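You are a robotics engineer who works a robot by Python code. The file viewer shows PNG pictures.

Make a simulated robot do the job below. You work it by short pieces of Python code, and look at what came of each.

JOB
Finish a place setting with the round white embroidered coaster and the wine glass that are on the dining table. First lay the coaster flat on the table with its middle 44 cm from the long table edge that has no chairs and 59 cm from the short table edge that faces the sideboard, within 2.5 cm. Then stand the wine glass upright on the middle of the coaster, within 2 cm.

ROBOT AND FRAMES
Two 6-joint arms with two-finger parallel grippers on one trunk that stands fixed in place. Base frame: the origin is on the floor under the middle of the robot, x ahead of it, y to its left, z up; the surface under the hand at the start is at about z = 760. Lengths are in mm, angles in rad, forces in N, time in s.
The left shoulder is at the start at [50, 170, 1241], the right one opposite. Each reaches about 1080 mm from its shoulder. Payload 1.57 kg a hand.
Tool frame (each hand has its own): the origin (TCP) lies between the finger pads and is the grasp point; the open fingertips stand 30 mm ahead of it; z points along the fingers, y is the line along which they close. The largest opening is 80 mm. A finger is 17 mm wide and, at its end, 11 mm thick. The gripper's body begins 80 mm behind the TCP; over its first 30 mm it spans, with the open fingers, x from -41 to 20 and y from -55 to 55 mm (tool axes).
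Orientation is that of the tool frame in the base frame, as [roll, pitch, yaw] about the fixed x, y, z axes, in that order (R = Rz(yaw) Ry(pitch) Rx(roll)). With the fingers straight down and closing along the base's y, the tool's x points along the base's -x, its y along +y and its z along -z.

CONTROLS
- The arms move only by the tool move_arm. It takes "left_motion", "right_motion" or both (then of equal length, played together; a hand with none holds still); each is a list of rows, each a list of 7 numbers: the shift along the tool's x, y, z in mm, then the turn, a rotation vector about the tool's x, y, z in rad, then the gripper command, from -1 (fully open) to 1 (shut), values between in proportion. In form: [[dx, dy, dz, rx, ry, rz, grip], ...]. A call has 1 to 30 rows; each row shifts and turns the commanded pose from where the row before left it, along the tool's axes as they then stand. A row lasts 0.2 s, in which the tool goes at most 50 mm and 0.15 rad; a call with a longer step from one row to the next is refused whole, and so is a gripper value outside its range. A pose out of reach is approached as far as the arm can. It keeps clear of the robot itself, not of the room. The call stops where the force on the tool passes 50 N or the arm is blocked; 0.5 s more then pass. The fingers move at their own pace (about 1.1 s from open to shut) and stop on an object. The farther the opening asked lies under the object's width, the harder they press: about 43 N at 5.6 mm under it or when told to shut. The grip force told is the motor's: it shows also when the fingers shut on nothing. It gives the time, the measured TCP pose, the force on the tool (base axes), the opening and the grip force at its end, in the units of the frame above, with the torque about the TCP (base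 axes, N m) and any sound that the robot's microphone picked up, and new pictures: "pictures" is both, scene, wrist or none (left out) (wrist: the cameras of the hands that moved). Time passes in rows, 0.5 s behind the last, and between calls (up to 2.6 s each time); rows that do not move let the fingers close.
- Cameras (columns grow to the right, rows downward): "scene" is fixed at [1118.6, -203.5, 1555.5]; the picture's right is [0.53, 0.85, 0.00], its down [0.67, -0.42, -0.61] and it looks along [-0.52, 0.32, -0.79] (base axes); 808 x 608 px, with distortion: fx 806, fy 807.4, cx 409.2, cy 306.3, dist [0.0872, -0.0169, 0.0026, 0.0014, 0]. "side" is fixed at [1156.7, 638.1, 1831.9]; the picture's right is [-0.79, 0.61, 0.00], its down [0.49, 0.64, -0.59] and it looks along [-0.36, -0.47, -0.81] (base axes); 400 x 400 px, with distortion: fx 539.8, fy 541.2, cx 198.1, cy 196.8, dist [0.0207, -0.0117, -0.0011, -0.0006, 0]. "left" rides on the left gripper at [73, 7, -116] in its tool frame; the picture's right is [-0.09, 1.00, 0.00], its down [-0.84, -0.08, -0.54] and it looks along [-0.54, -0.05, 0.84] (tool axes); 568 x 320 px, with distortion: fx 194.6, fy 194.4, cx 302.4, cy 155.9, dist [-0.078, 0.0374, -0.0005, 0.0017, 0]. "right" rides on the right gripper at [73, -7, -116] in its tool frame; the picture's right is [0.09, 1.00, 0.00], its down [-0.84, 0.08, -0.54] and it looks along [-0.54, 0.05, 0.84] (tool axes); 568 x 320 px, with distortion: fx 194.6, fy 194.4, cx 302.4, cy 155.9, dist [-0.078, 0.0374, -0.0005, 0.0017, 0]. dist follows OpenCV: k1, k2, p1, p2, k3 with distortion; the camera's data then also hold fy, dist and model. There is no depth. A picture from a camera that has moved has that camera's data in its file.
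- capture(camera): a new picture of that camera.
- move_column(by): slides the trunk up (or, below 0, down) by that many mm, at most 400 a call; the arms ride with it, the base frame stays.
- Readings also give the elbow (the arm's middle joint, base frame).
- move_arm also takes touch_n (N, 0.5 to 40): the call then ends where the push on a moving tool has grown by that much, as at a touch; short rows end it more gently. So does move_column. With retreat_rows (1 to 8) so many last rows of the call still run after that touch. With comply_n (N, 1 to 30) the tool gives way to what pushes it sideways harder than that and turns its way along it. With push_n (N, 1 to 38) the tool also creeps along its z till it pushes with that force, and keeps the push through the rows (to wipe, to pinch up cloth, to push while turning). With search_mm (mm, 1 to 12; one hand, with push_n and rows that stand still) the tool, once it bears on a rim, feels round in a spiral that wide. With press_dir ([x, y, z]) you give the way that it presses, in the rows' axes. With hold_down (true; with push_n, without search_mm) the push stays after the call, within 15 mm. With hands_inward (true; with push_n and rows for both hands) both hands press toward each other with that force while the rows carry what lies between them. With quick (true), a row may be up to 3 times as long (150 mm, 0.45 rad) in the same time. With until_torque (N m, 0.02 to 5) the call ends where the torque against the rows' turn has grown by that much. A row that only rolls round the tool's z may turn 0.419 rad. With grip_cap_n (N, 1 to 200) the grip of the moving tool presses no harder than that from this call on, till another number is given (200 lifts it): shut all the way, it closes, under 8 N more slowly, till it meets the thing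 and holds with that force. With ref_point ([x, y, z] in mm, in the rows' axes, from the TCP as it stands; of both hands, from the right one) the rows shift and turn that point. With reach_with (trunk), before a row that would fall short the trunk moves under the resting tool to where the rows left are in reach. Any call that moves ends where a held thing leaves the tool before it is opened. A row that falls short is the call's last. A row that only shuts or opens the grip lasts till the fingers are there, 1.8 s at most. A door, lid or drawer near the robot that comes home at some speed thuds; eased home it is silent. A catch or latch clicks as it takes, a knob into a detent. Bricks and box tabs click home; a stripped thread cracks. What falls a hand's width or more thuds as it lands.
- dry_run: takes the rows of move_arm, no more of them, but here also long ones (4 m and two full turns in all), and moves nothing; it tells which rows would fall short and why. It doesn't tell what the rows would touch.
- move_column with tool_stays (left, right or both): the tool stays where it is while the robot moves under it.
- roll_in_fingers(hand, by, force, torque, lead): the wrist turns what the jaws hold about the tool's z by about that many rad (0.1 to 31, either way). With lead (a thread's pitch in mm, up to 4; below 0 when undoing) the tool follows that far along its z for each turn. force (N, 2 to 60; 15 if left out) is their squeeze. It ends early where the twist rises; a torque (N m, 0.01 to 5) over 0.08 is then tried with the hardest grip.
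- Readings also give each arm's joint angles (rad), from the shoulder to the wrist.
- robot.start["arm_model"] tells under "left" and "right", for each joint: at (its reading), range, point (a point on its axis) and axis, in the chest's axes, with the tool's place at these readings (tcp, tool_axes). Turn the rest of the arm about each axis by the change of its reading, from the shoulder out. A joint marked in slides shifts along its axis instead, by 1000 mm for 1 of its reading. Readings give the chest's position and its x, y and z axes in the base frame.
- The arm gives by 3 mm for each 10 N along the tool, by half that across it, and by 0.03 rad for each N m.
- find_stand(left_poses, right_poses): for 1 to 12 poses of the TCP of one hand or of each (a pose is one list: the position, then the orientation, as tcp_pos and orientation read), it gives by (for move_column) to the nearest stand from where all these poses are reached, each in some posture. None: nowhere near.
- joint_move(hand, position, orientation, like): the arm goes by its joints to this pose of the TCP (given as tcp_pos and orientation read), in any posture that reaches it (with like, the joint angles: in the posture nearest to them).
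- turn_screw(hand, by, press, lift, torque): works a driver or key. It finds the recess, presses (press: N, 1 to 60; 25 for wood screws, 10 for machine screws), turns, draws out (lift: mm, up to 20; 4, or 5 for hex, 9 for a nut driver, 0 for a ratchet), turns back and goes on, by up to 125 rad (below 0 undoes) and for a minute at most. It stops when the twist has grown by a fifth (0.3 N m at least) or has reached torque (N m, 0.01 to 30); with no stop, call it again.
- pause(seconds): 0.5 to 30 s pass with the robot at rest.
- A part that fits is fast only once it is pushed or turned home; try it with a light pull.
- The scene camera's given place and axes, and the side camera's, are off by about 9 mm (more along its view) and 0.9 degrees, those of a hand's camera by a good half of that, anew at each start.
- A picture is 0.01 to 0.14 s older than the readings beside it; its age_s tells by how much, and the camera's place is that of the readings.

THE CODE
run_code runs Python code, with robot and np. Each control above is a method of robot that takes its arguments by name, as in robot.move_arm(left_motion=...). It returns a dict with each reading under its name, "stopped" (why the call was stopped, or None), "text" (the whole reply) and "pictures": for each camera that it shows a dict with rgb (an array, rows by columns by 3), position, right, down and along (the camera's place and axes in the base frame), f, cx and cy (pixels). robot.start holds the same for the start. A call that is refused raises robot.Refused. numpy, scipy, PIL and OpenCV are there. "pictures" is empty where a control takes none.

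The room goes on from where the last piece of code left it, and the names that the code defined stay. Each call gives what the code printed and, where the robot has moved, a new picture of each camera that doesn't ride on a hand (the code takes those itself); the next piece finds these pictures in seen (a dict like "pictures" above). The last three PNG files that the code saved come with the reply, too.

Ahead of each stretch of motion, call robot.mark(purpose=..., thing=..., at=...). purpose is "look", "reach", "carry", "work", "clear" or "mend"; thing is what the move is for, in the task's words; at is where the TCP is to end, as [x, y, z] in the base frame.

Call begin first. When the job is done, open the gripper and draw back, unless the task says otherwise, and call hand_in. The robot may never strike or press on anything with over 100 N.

Request:
begin()

```text
The code runs in /workdir/runs/start0.
t: 0.0
left_tcp_pos: [792.6, 169.7, 1018.3]
left_orientation: [-3.141, -0.001, -3.141]
left_ft_force: [0.7, 0.1, 0.5]
left_ft_torque: [0.02, -0.02, -0.01]
left_opening: 79.9
left_finger_force: 0.0
left_joint angles: [0.0, 0.0, 0.155, 0.187, 0.0, -1.571, 0.0]
left_elbow: [691.0, 170.5, 1239.7]
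right_tcp_pos: [742.1, -247.3, 1019.9]
right_orientation: [3.141, 0.001, -3.14]
right_ft_force: [-0.1, 0.2, -0.2]
right_ft_torque: [0.01, 0.0, 0.03]
right_opening: 80.0
right_finger_force: 0.1
right_joint angles: [0.112, 0.0, 0.11, 0.183, 0.0, -1.569, -0.112]
right_elbow: [641.0, -235.7, 1240.4]
trunk travel left (down, up): [-746.0, 224.0]
chest position: [1.2, -0.6, 1241.3]
chest axes: [[1.0, 0.0004, -0.0008], [-0.0004, 1.0, 0.0001], [0.0008, -0.0001, 1.0]]
at 0 s; pictures: scene, side
```

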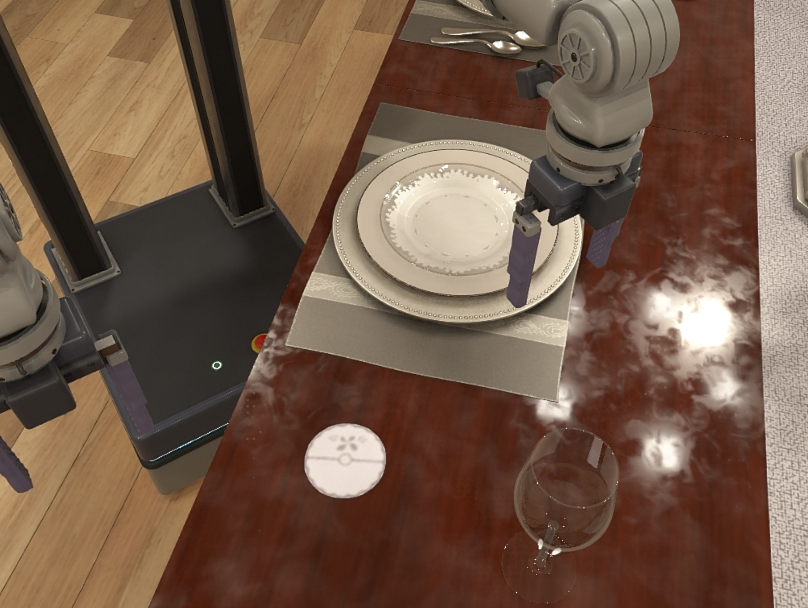

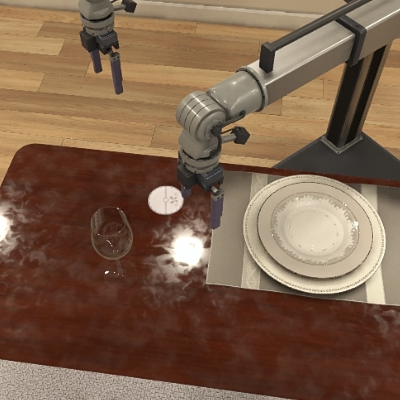

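```python
from PIL import Image
import cv2, json
print({k:(v if k not in('pictures','text') else None) for k,v in robot.start.items()})
P={}
for c in ['scene','side','left','right']:
    r=robot.capture(camera=c)
    p=r['pictures'][c]; P[c]=p
    print(c,{k:v for k,v in p.items() if k!='rgb'})
def save(p,name,s=2,box=None):
    im=Image.fromarray(p['rgb'] if isinstance(p,dict) else p)
    if box: im=im.crop(box)
    im=im.resize((int(im.width*s),int(im.height*s)),Image.LANCZOS); im.save(name)
save(P['left'],'left0.png',2);save(P['right'],'right0.png',2);save(P['side'],'side0.png',3)
save(P['scene'],'/tmp/x.jpg',1)
```

```text
{'stopped': None, 'text': None, 't': 0.0, 'left_tcp_pos': [792.6, 169.7, 1018.3], 'left_orientation': [-3.141, -0.001, -3.141], 'left_ft_force': [0.7, 0.1, 0.5], 'left_ft_torque': [0.02, -0.02, -0.01], 'left_opening': 79.9, 'left_finger_force': 0.0, 'left_joint angles': [0.0, 0.0, 0.155, 0.187, 0.0, -1.571, 0.0], 'left_elbow': [691.0, 170.5, 1239.7], 'right_tcp_pos': [742.1, -247.3, 1019.9], 'right_orientation': [3.141, 0.001, -3.14], 'right_ft_force': [-0.1, 0.2, -0.2], 'right_ft_torque': [0.01, 0.0, 0.03], 'right_opening': 80.0, 'right_finger_force': 0.1, 'right_joint angles': [0.112, 0.0, 0.11, 0.183, 0.0, -1.569, -0.112], 'right_elbow': [641.0, -235.7, 1240.4], 'trunk travel left (down, up)': [-746.0, 224.0], 'chest position': [1.2, -0.6, 1241.3], 'chest axes': [[1.0, 0.0004, -0.0008], [-0.0004, 1.0, 0.0001], [0.0008, -0.0001, 1.0]], 'pictures': None, 'arm_model': {'left': {'at': [0.0, 0.0, 0.15516, 0.18745, 0.0, -1.57097, 0.0], 'range': [[-1.8675, 1.8675], [0.0, 0.0], [0.0, 0.24435], [0.0, 0.24435], [-2.86234, 2.86234], [-2.00713, 2.00713], [-3.00197, 3.00197]], 'point': [[49.0, 170.1, -109.3], [49.0, 170.1, 0.7], [484.1, 170.1, 1.1], [691.5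, 170.1, 1.3], [691.5, 170.1, 1.3], [791.5, 170.1, 1.3], [791.6, 170.1, -63.7]], 'axis': [[-0.0008, 0.0001, 1.0], [0.0, 0.0, 0.0], [1.0, 0.0, 0.0009], [1.0, 0.0, 0.0009], [-1.0, 0.0, -0.0009], [0.0, -1.0, 0.0001], [-0.0008, 0.0001, 1.0]], 'slides': [False, False, True, True, False, False, False], 'tcp': [791.7, 170.1, -218.7], 'tool_axes': [[-1.0, 0.0, -0.0008], [0.0, 1.0, -0.0001], [0.0008, -0.0001, -1.0]]}, 'right': {'at': [0.1117, 0.0, 0.11065, 0.18361, 0.00017, -1.56957, -0.11222], 'range': [[-1.8675, 1.8675], [0.0, 0.0], [0.0, 0.24435], [0.0, 0.24435], [-2.86234, 2.86234], [-2.00713, 2.00713], [-3.00197, 3.00197]], 'point': [[49.0, -169.9, -109.3], [49.0, -169.9, 0.7], [437.1, -213.4, 1.1], [639.5, -236.1, 1.2], [639.5, -236.1, 1.2], [738.9, -247.2, 1.3], [739.0, -247.2, -63.7]], 'axis': [[0.0008, -0.0001, -1.0], [0.0, 0.0, 0.0], [0.9938, -0.1114, 0.0009], [0.9938, -0.1114, 0.0009], [0.9938, -0.1114, 0.0009], [-0.1114, -0.9938, -0.0001], [0.0021, -0.0001, -1.0]], 'slides': [False, False, True, True, False, False, False], 'tcp': [739.3, -247.3, -218.7], 'tool_axes': [[-1.0, -0.0006, -0.0021], [-0.0006, 1.0, -0.0001], [0.0021, -0.0001, -1.0]]}}}
scene {'position': array([1118.6, -203.5, 1555.5]), 'right': array([0.5303, 0.8478, 0.    ]), 'down': array([ 0.6721, -0.4204, -0.6095]), 'along': array([-0.5167,  0.3232, -0.7928]), 'f': 806.0, 'cx': 409.2, 'cy': 306.3, 'fy': 807.4, 'dist': array([ 0.0872, -0.0169,  0.0026,  0.0014,  0.    ]), 'model': 'radial', 'age_s': 0.039}
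side {'position': array([1156.7,  638.1, 1831.9]), 'right': array([-0.7935,  0.6086,  0.    ]), 'down': array([ 0.4903,  0.6393, -0.5924]), 'along': array([-0.3605, -0.4701, -0.8056]), 'f': 539.8, 'cx': 198.1, 'cy': 196.8, 'fy': 541.2, 'dist': array([ 0.0207, -0.0117, -0.0011, -0.0006,  0.    ]), 'model': 'radial', 'age_s': 0.039}
left {'position': array([ 720.4,  177.1, 1136.3]), 'right': array([ 9.250e-02,  9.957e-01, -2.000e-04]), 'down': array([ 0.8372, -0.0777,  0.5413]), 'along': array([ 0.5389, -0.0503, -0.8408]), 'f': 194.6, 'cx': 302.4, 'cy': 155.9, 'fy': 194.4, 'dist': array([-0.078 ,  0.0374, -0.0005,  0.0017,  0.    ]), 'model': 'radial', 'age_s': 0.045}
right {'position': array([ 669.2, -254.6, 1133.8]), 'right': array([-9.280e-02,  9.957e-01, -6.000e-04]), 'down': array([0.8372, 0.0784, 0.5413]), 'along': array([ 0.539 ,  0.0496, -0.8409]), 'f': 194.6, 'cx': 302.4, 'cy': 155.9, 'fy': 194.4, 'dist': array([-0.078 ,  0.0374, -0.0005,  0.0017,  0.    ]), 'model': 'radial', 'age_s': 0.025}
at 0 s; pictures: left0.png, right0.png, side0.png
```

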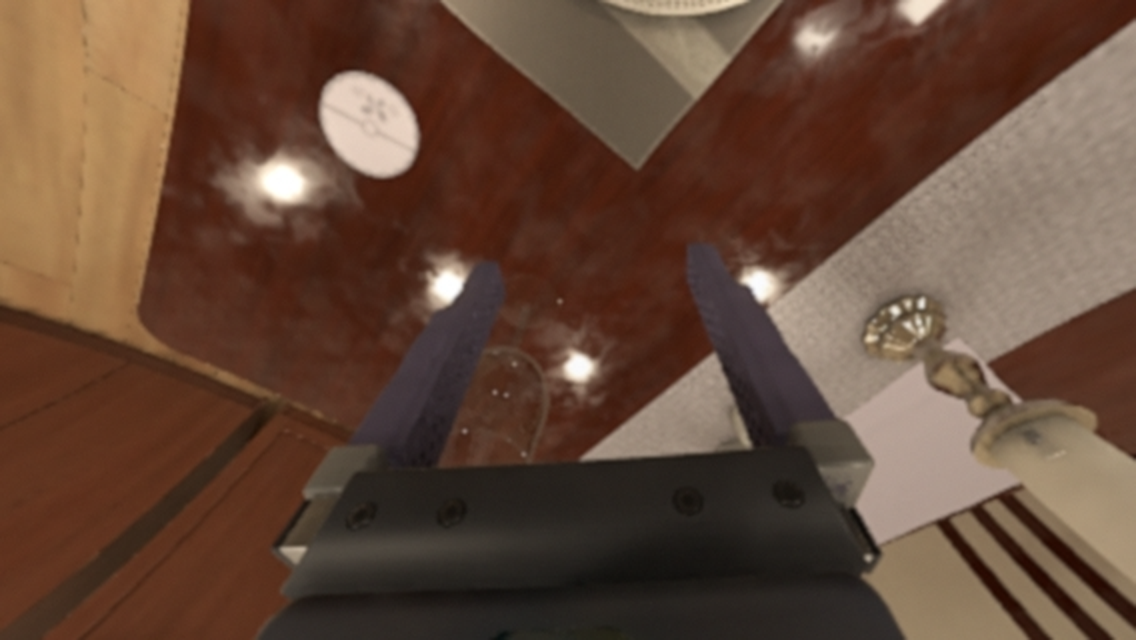

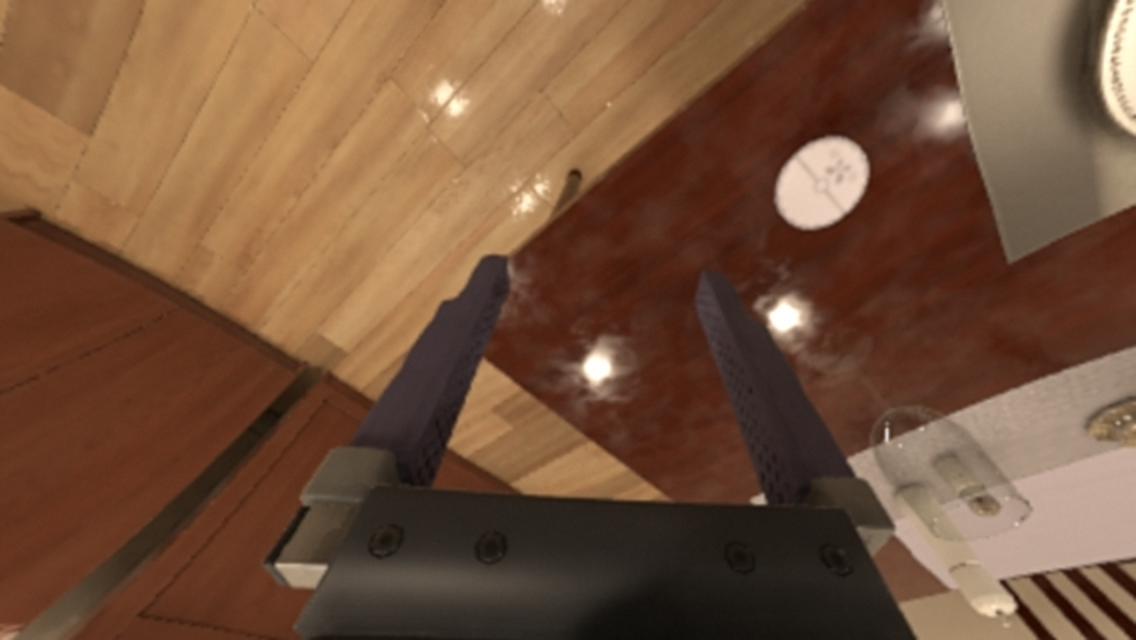

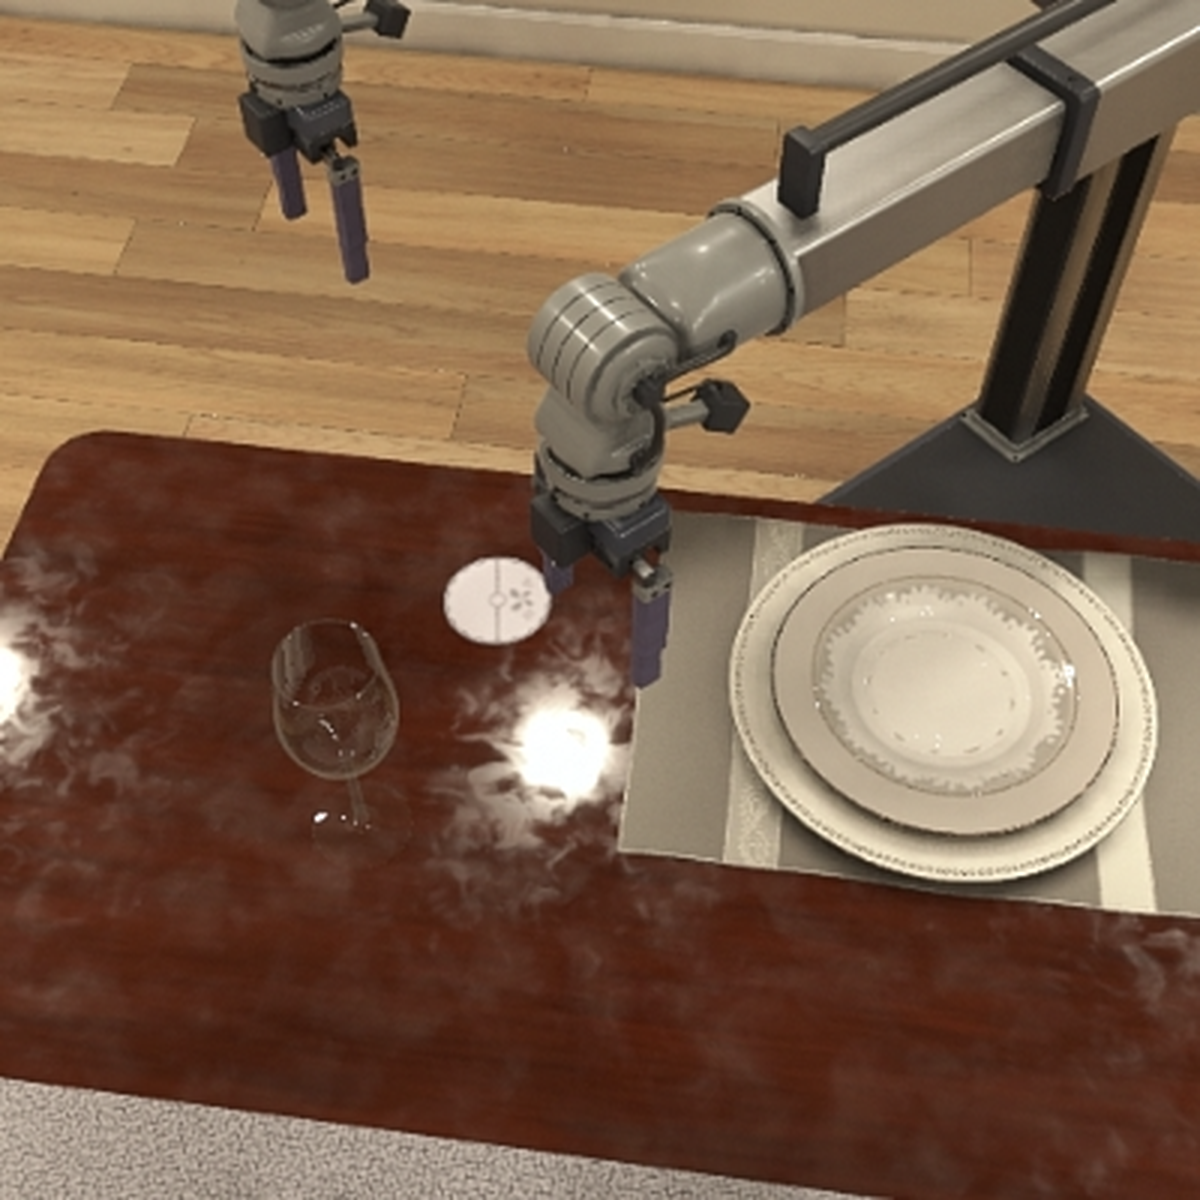

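```python
def K(p): return np.array([[p['f'],0,p['cx']],[0,p.get('fy',p['f']),p['cy']],[0,0,1.]])
def Rc(p):
    M=np.array([p['right'],p['down'],p['along']],float)
    u,s,vt=np.linalg.svd(M); return u@vt
def proj(p,X):
    X=np.asarray(X,float); sh=X.shape[:-1]
    c=(X.reshape(-1,3)-p['position'])@Rc(p).T
    x=c[:,0]/c[:,2];y=c[:,1]/c[:,2]
    k1,k2,p1,p2,k3=p['dist']; r2=x*x+y*y
    d=1+k1*r2+k2*r2*r2+k3*r2**3
    xd=x*d+2*p1*x*y+p2*(r2+2*x*x); yd=y*d+p1*(r2+2*y*y)+2*p2*x*y
    uv=np.stack([p['f']*xd+p['cx'],p['fy']*yd+p['cy']],-1)
    uv[(c[:,2]<=0)|(r2>4.5)]=-1e4
    return uv.reshape(sh+(2,))
def ray(p,uv):
    uv=np.asarray(uv,float).reshape(-1,1,2)
    n=cv2.undistortPointsIter(uv,K(p),np.array(p['dist'],float),None,None,(3,100,1e-9)).reshape(-1,2)
    d=np.c_[n,np.ones(len(n))]@Rc(p)
    return d/np.linalg.norm(d,axis=1)[:,None]
def onz(p,uv,z=760):
    d=ray(p,uv); t=(z-p['position'][2])/d[:,2]
    return p['position']+d*t[:,None]
def ortho(p,z=760,x0=300,x1=1400,y0=-500,y1=900,res=1.5,grid=100):
    xs=np.arange(x1,x0,-res); ys=np.arange(y1,y0,-res)
    X,Y=np.meshgrid(xs,ys,indexing='ij')
    uv=proj(p,np.stack([X,Y,np.full_like(X,z)],-1)).astype(np.float32)
    im=cv2.remap(p['rgb'],uv[...,0],uv[...,1],cv2.INTER_CUBIC)
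    im=np.ascontiguousarray(im)
    if grid:
        for x in range(int(np.ceil(x0/grid))*grid,x1,grid):
            r=int((x1-x)/res); cv2.line(im,(0,r),(im.shape[1],r),(0,200,200),1); cv2.putText(im,str(x),(2,r-2),0,0.4,(255,255,0))
        for y in range(int(np.ceil(y0/grid))*grid,y1,grid):
            c=int((y1-y)/res); cv2.line(im,(c,0),(c,im.shape[0]),(0,200,200),1); cv2.putText(im,str(y),(c+2,12),0,0.4,(255,255,0))
    return im
Image.fromarray(ortho(P['scene'])).save('o1.png')
Image.fromarray(ortho(P['side'])).save('o2.png')
Image.fromarray(np.vstack([ortho(P['left'],res=2),ortho(P['right'],res=2)])).save('o3.png')
```

```text
at 0 s; pictures: o1.png, o2.png, o3.png
```

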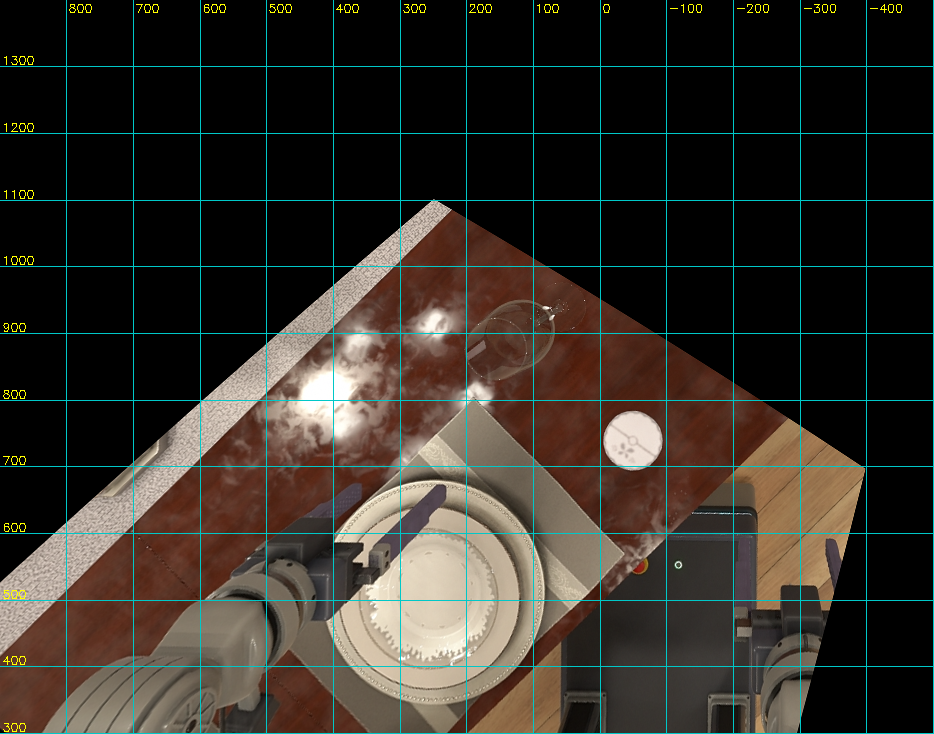

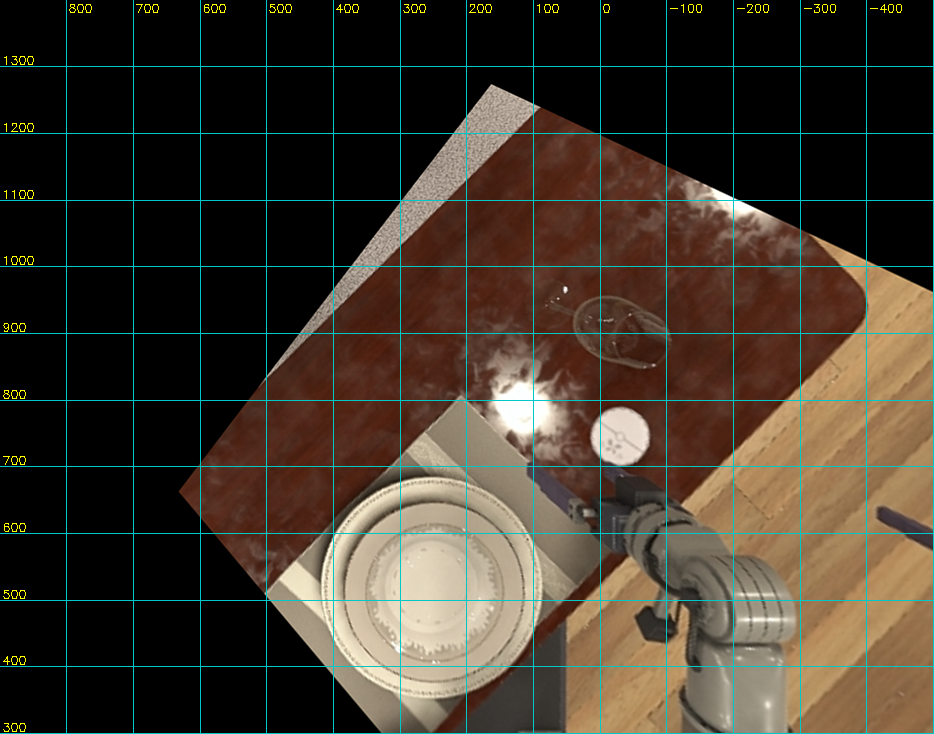

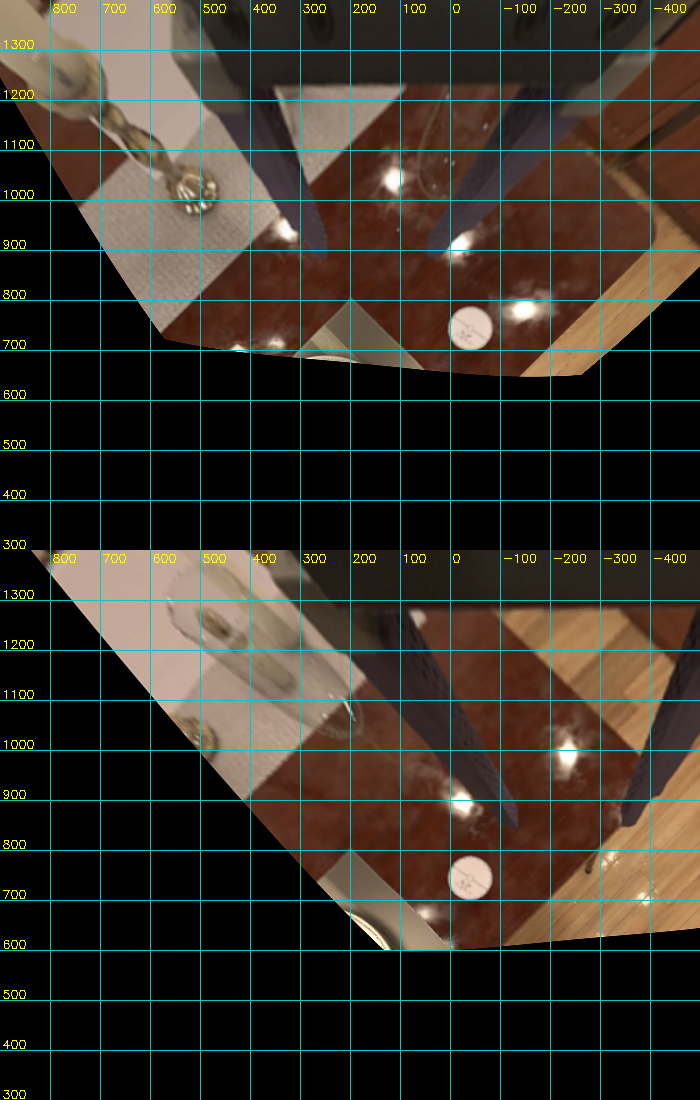

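```python
def avg(c,n=6):
    ps=[robot.capture(camera=c)['pictures'][c] for _ in range(n)]
    p=dict(ps[0]); p['rgb']=np.mean([q['rgb'].astype(float) for q in ps],0).round().astype(np.uint8); return p
P={c:avg(c) for c in ['scene','side','left','right']}
def zoom(p,box,s,gamma=1.0,step=10):
    a=p['rgb'] if isinstance(p,dict) else p
    a=(255*(a/255.)**gamma).astype(np.uint8)
    im=Image.fromarray(a).crop(box); im=np.array(im.resize((im.width*s,im.height*s),Image.BICUBIC))
    for x in range(int(np.ceil(box[0]/step))*step,box[2],step):
        c=int((x-box[0]+.5)*s); cv2.line(im,(c,0),(c,8),(0,255,255)); 
        if x%(2*step)==0: cv2.putText(im,str(x),(c-12,20),0,0.4,(0,255,255))
    for y in range(int(np.ceil(box[1]/step))*step,box[3],step):
        c=int((y-box[1]+.5)*s); cv2.line(im,(0,c),(8,c),(0,255,255))
        if y%(2*step)==0: cv2.putText(im,str(y),(10,c+4),0,0.4,(0,255,255))
    return im
Image.fromarray(zoom(P['scene'],(290,410,400,510),8)).save('a.png')
Image.fromarray(zoom(P['scene'],(480,410,640,608),6,0.7)).save('b.png')
Image.fromarray(zoom(P['side'],(70,175,200,300),8,0.7)).save('c.png')
```

```text
at 0 s; pictures: a.png, b.png, c.png
```

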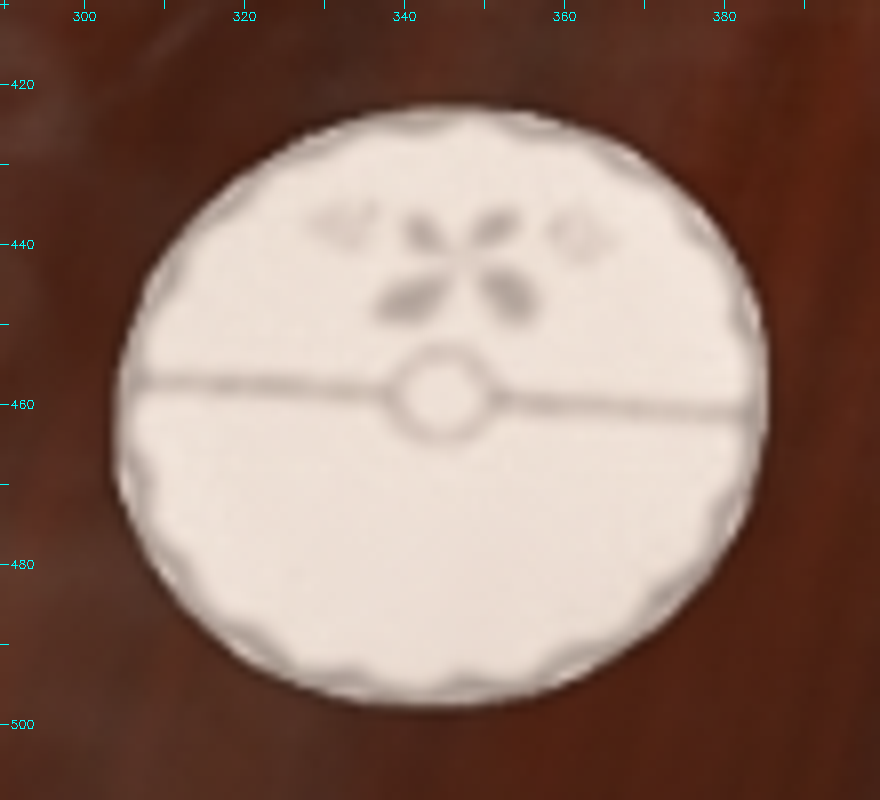

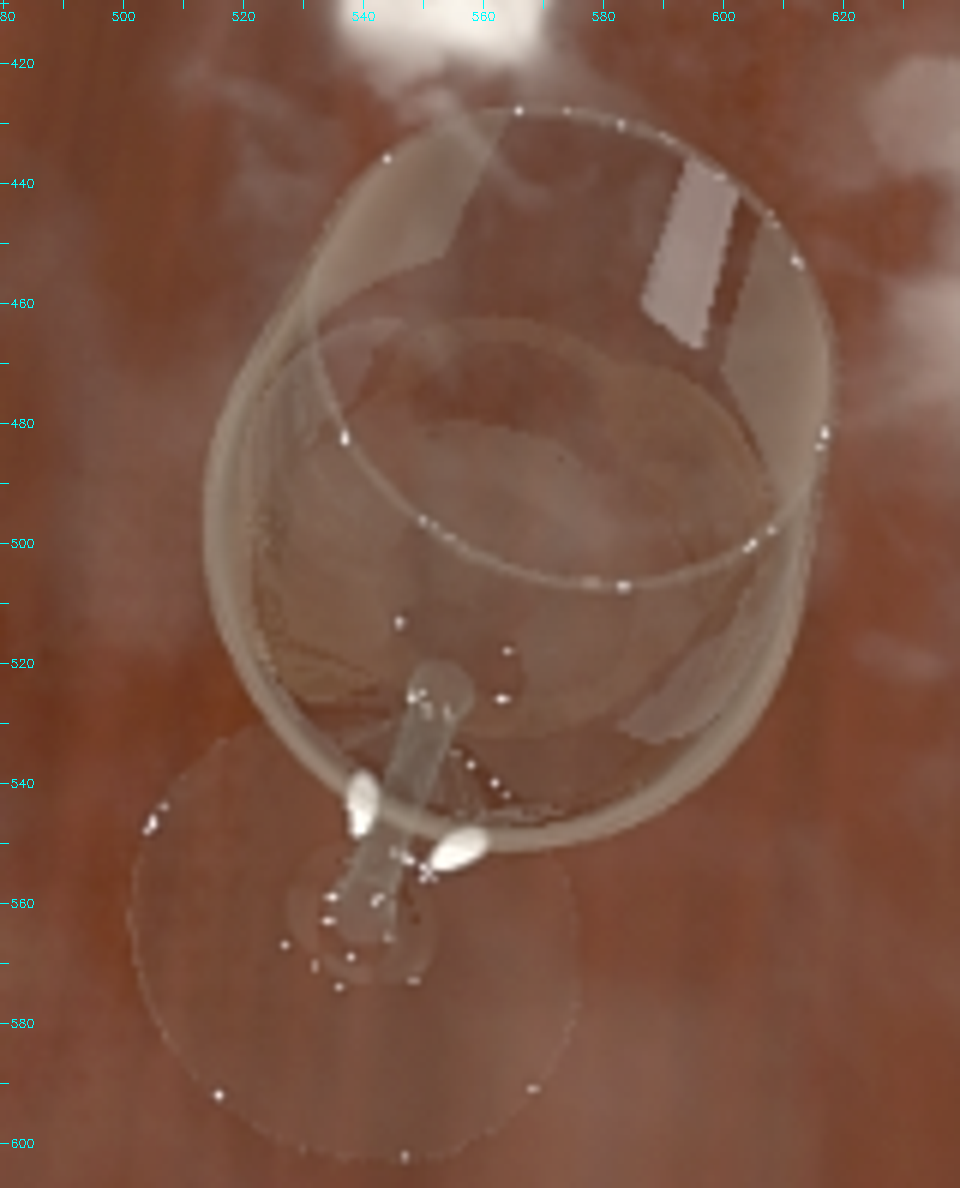

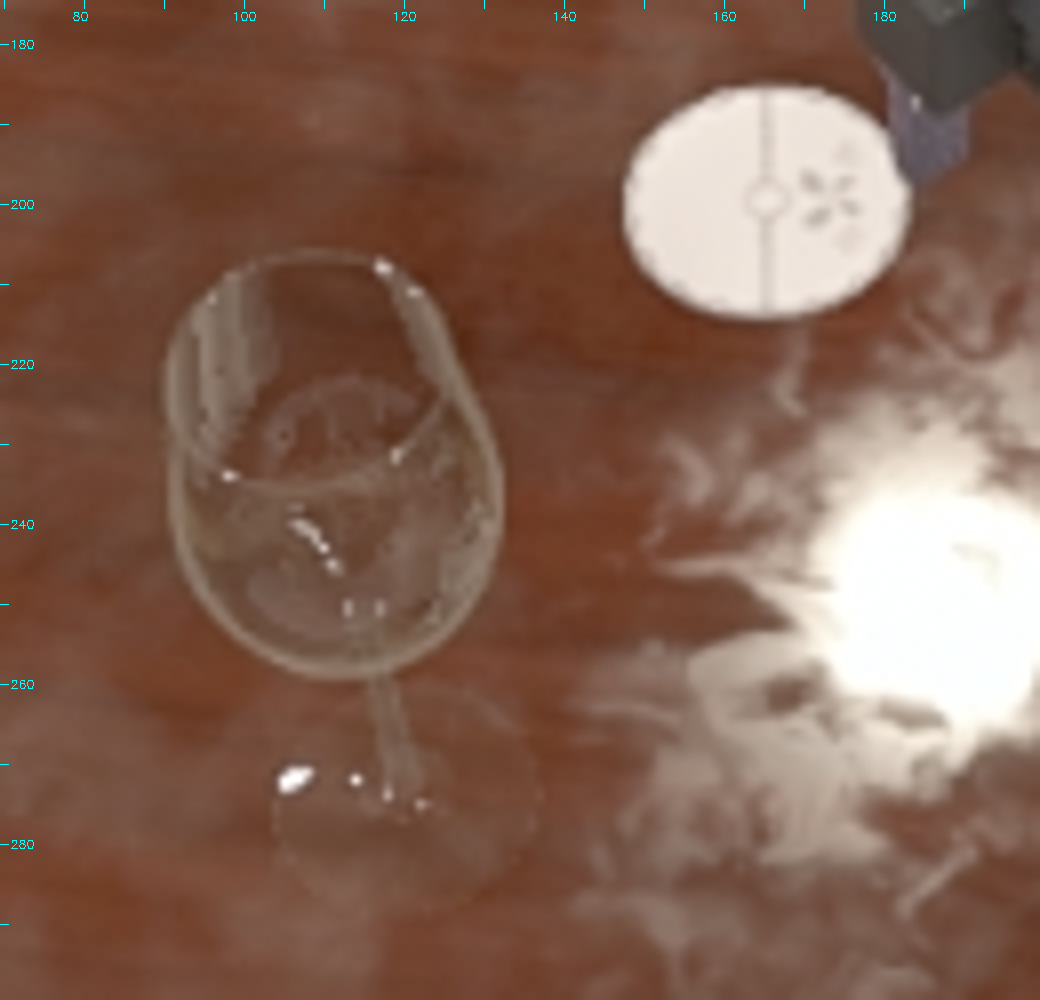

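```python
from scipy.ndimage import map_coordinates, gaussian_filter1d
from scipy.optimize import least_squares
from scipy.spatial.transform import Rotation as Rot
def edgepts(p,pts,nrm,w=5,ch=1,minc=12):
    # pts: approx px, nrm: px normals; returns subpixel step location
    g=p['rgb'][...,ch].astype(float); out=[]
    s=np.arange(-w,w+.01,.25)
    for q,n in zip(pts,nrm):
        xy=q+s[:,None]*n
        if xy[:,0].min()<1 or xy[:,1].min()<1 or xy[:,0].max()>g.shape[1]-2 or xy[:,1].max()>g.shape[0]-2: continue
        v=map_coordinates(g,[xy[:,1],xy[:,0]],order=1)
        d=np.abs(gaussian_filter1d(v,3,order=1))
        i=d.argmax()
        if i<3 or i>len(s)-4 or d[i]*12<minc: continue
        o=0.5*(d[i-1]-d[i+1])/(d[i-1]-2*d[i]+d[i+1])
        out.append(q+(s[i]+o*.25)*n)
    return np.array(out)
def seg(p,A,B,n=25,z=760,**k):
    t=np.linspace(0,1,n)[:,None]; X=np.array([*A,z])*(1-t)+np.array([*B,z])*t
    uv=proj(p,X); tg=np.gradient(uv,axis=0); tg/=np.linalg.norm(tg,axis=1)[:,None]+1e-9
    return edgepts(p,uv,np.c_[-tg[:,1],tg[:,0]],**k)
def circ(p,c,r,z=761,n=40,**k):
    a=np.linspace(0,2*np.pi,n,endpoint=False); X=np.c_[c[0]+r*np.cos(a),c[1]+r*np.sin(a),np.full(n,z)]
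    uv=proj(p,X); tg=np.roll(uv,-1,0)-np.roll(uv,1,0); tg/=np.linalg.norm(tg,axis=1)[:,None]
    return edgepts(p,uv,np.c_[-tg[:,1],tg[:,0]],**k)
def fitc(X):
    f=lambda q:np.hypot(X[:,0]-q[0],X[:,1]-q[1])-q[2]
    r=least_squares(f,[*X[:,:2].mean(0),40],loss='soft_l1',f_scale=.5); return r.x,np.std(r.fun)
E={}
for c,cc in dict(scene=(740,-48),side=(745,-30),left=(744,-41),right=(745,-41)).items():
    e=circ(P[c],cc,44); E[c,'coaster']=e; print(c,fitc(onz(P[c],e,761)))
Image.fromarray(ortho(P['scene'],x0=0,x1=1150,y0=-450,y1=950,res=1.2)).save('o1.png')
Image.fromarray(ortho(P['left'],x0=600,x1=1400,y0=-550,y1=800,res=1.2)).save('o2.png')
Image.fromarray(ortho(P['right'],x0=550,x1=1400,y0=-550,y1=600,res=1.2)).save('o3.png')
```

```text
scene (array([740.19034592, -48.96640691,  44.30723359]), np.float64(0.281792522950618))
side (array([746.30900108, -29.18610467,  43.44594095]), np.float64(0.5981978519001344))
left (array([743.44363075, -39.31606516,  43.77774613]), np.float64(0.2656044233719645))
right (array([744.1731534 , -40.04543093,  43.67117831]), np.float64(0.3504084902905275))
at 0 s; pictures: o1.png, o2.png, o3.png
```

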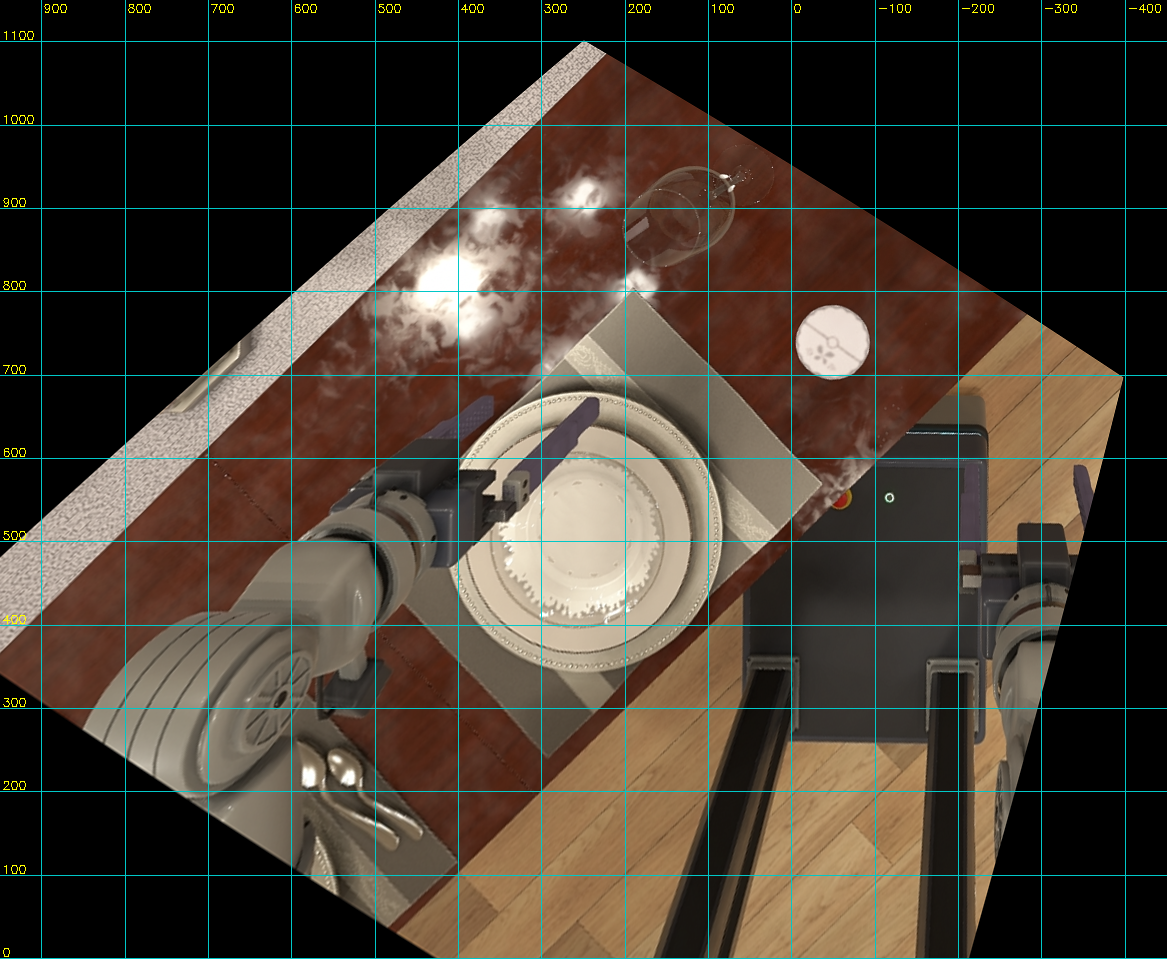

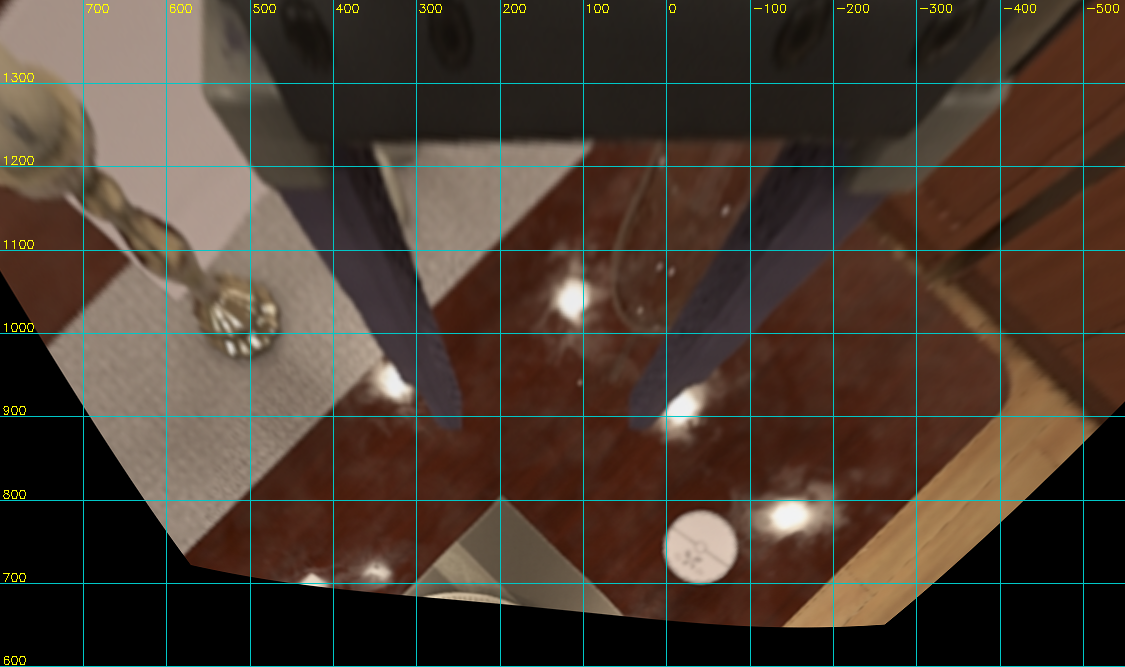

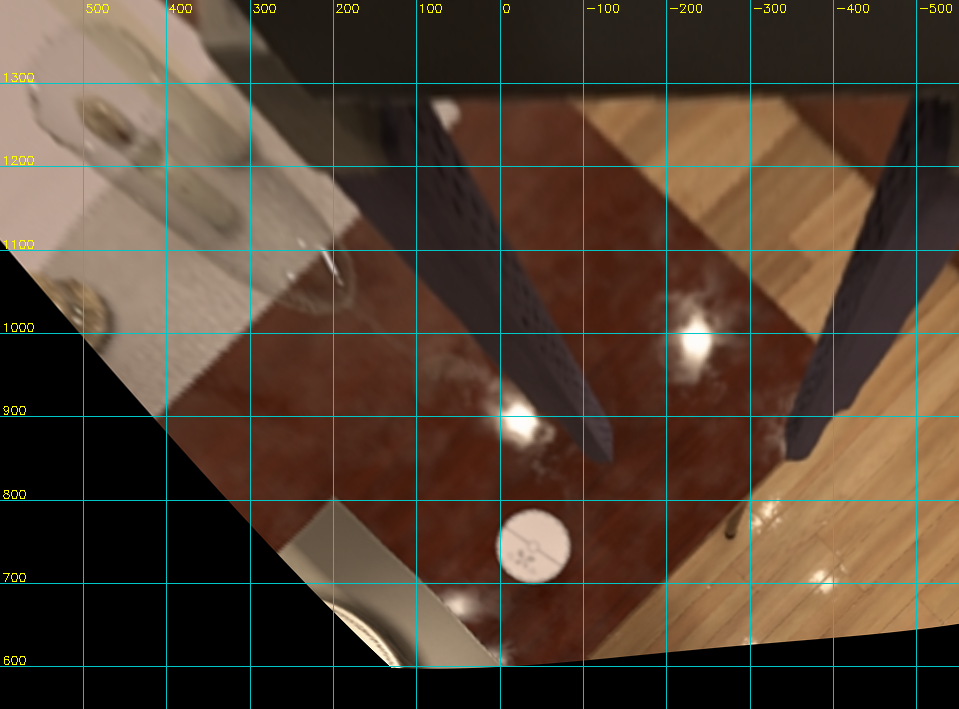

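```python
S=dict(
 scene=dict(long=[((60,445),(300,205)),((620,-128),(760,-270))],run=[((1070,238),(420,905))],matS=[((580,-27),(790,178))],matF=[((785,208),(735,258))]),
 side=dict(long=[((690,-160),(890,-365)),((320,215),(370,165))],short=[((985,-378),(1035,-328))],run=[((1225,105),(850,480))],matS=[((760,165),(797,200))],matF=[((795,222),(720,296)),((560,450),(520,490))]),
 left=dict(long=[((660,-152),(890,-390))],short=[((990,-385),(1110,-262))],run=[((755,565),(960,355)),((1045,270),(1215,100))],matS=[((670,62),(795,188))],matF=[((795,208),(700,303))]),
 right=dict(long=[((615,-110),(740,-238)),((780,-282),(835,-335))],short=[((1000,-368),(1265,-100))],run=[((910,405),(1010,300))],matS=[((625,22),(795,190))],matF=[((795,208),(745,258))]))
vis=[]
for c in S:
    im=cv2.resize(P[c]['rgb'],None,fx=2,fy=2)
    for k,L in S[c].items():
        e=np.vstack([x for x in [seg(P[c],A,B,n=20,w=5,minc=8) for A,B in L] if len(x)]); E[c,k]=e
        for q in e: cv2.circle(im,(int(q[0]*2+1),int(q[1]*2+1)),2,(0,255,0),-1)
        X=onz(P[c],e)[:,:2]; m=X.mean(0); v=np.linalg.svd(X-m)[2]
        print(c,k,len(e),m.round(1),np.degrees(np.arctan(v[0,1]/v[0,0])).round(2),np.std((X-m)@v[1]).round(2))
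    vis.append(im)
Image.fromarray(vis[0]).save('a.png');Image.fromarray(vis[1]).save('b.png');Image.fromarray(np.vstack(vis[2:])).save('c.png')
```

```text
scene long 40 [434.7  62.9] -45.55 0.82
scene run 20 [743.8 569.6] -45.34 0.16
scene matS 20 [686.1  74.5] 43.86 0.95
scene matF 20 [761.2 234.3] -46.08 0.12
side long 40 [569.3 -35.4] -46.45 5.94
side short 14 [1002.1 -360.9] 44.8 0.23
side run 18 [1058.1  273.7] -45.21 0.17
side matS 20 [779.9 180.9] 40.81 1.07
side matF 40 [651.1 366.2] -45.0 0.45
left long 20 [ 776.1 -267.7] -45.37 0.15
left short 20 [1052.1 -325.3] 40.07 4.26
left run 40 [992.2 321.2] -45.04 1.5
left matS 20 [733.4 123.8] 45.64 0.28
left matF 20 [748.2 256.3] -44.96 0.21
right long 39 [ 747.3 -243. ] -45.52 3.52
right short 20 [1132.3 -233.9] 45.02 3.25
right run 20 [959.9 352.4] -45.21 0.46
right matS 20 [711.  103.4] 45.14 1.05
right matF 20 [770.5 233.6] -44.43 0.45
at 0 s; pictures: a.png, b.png, c.png
```

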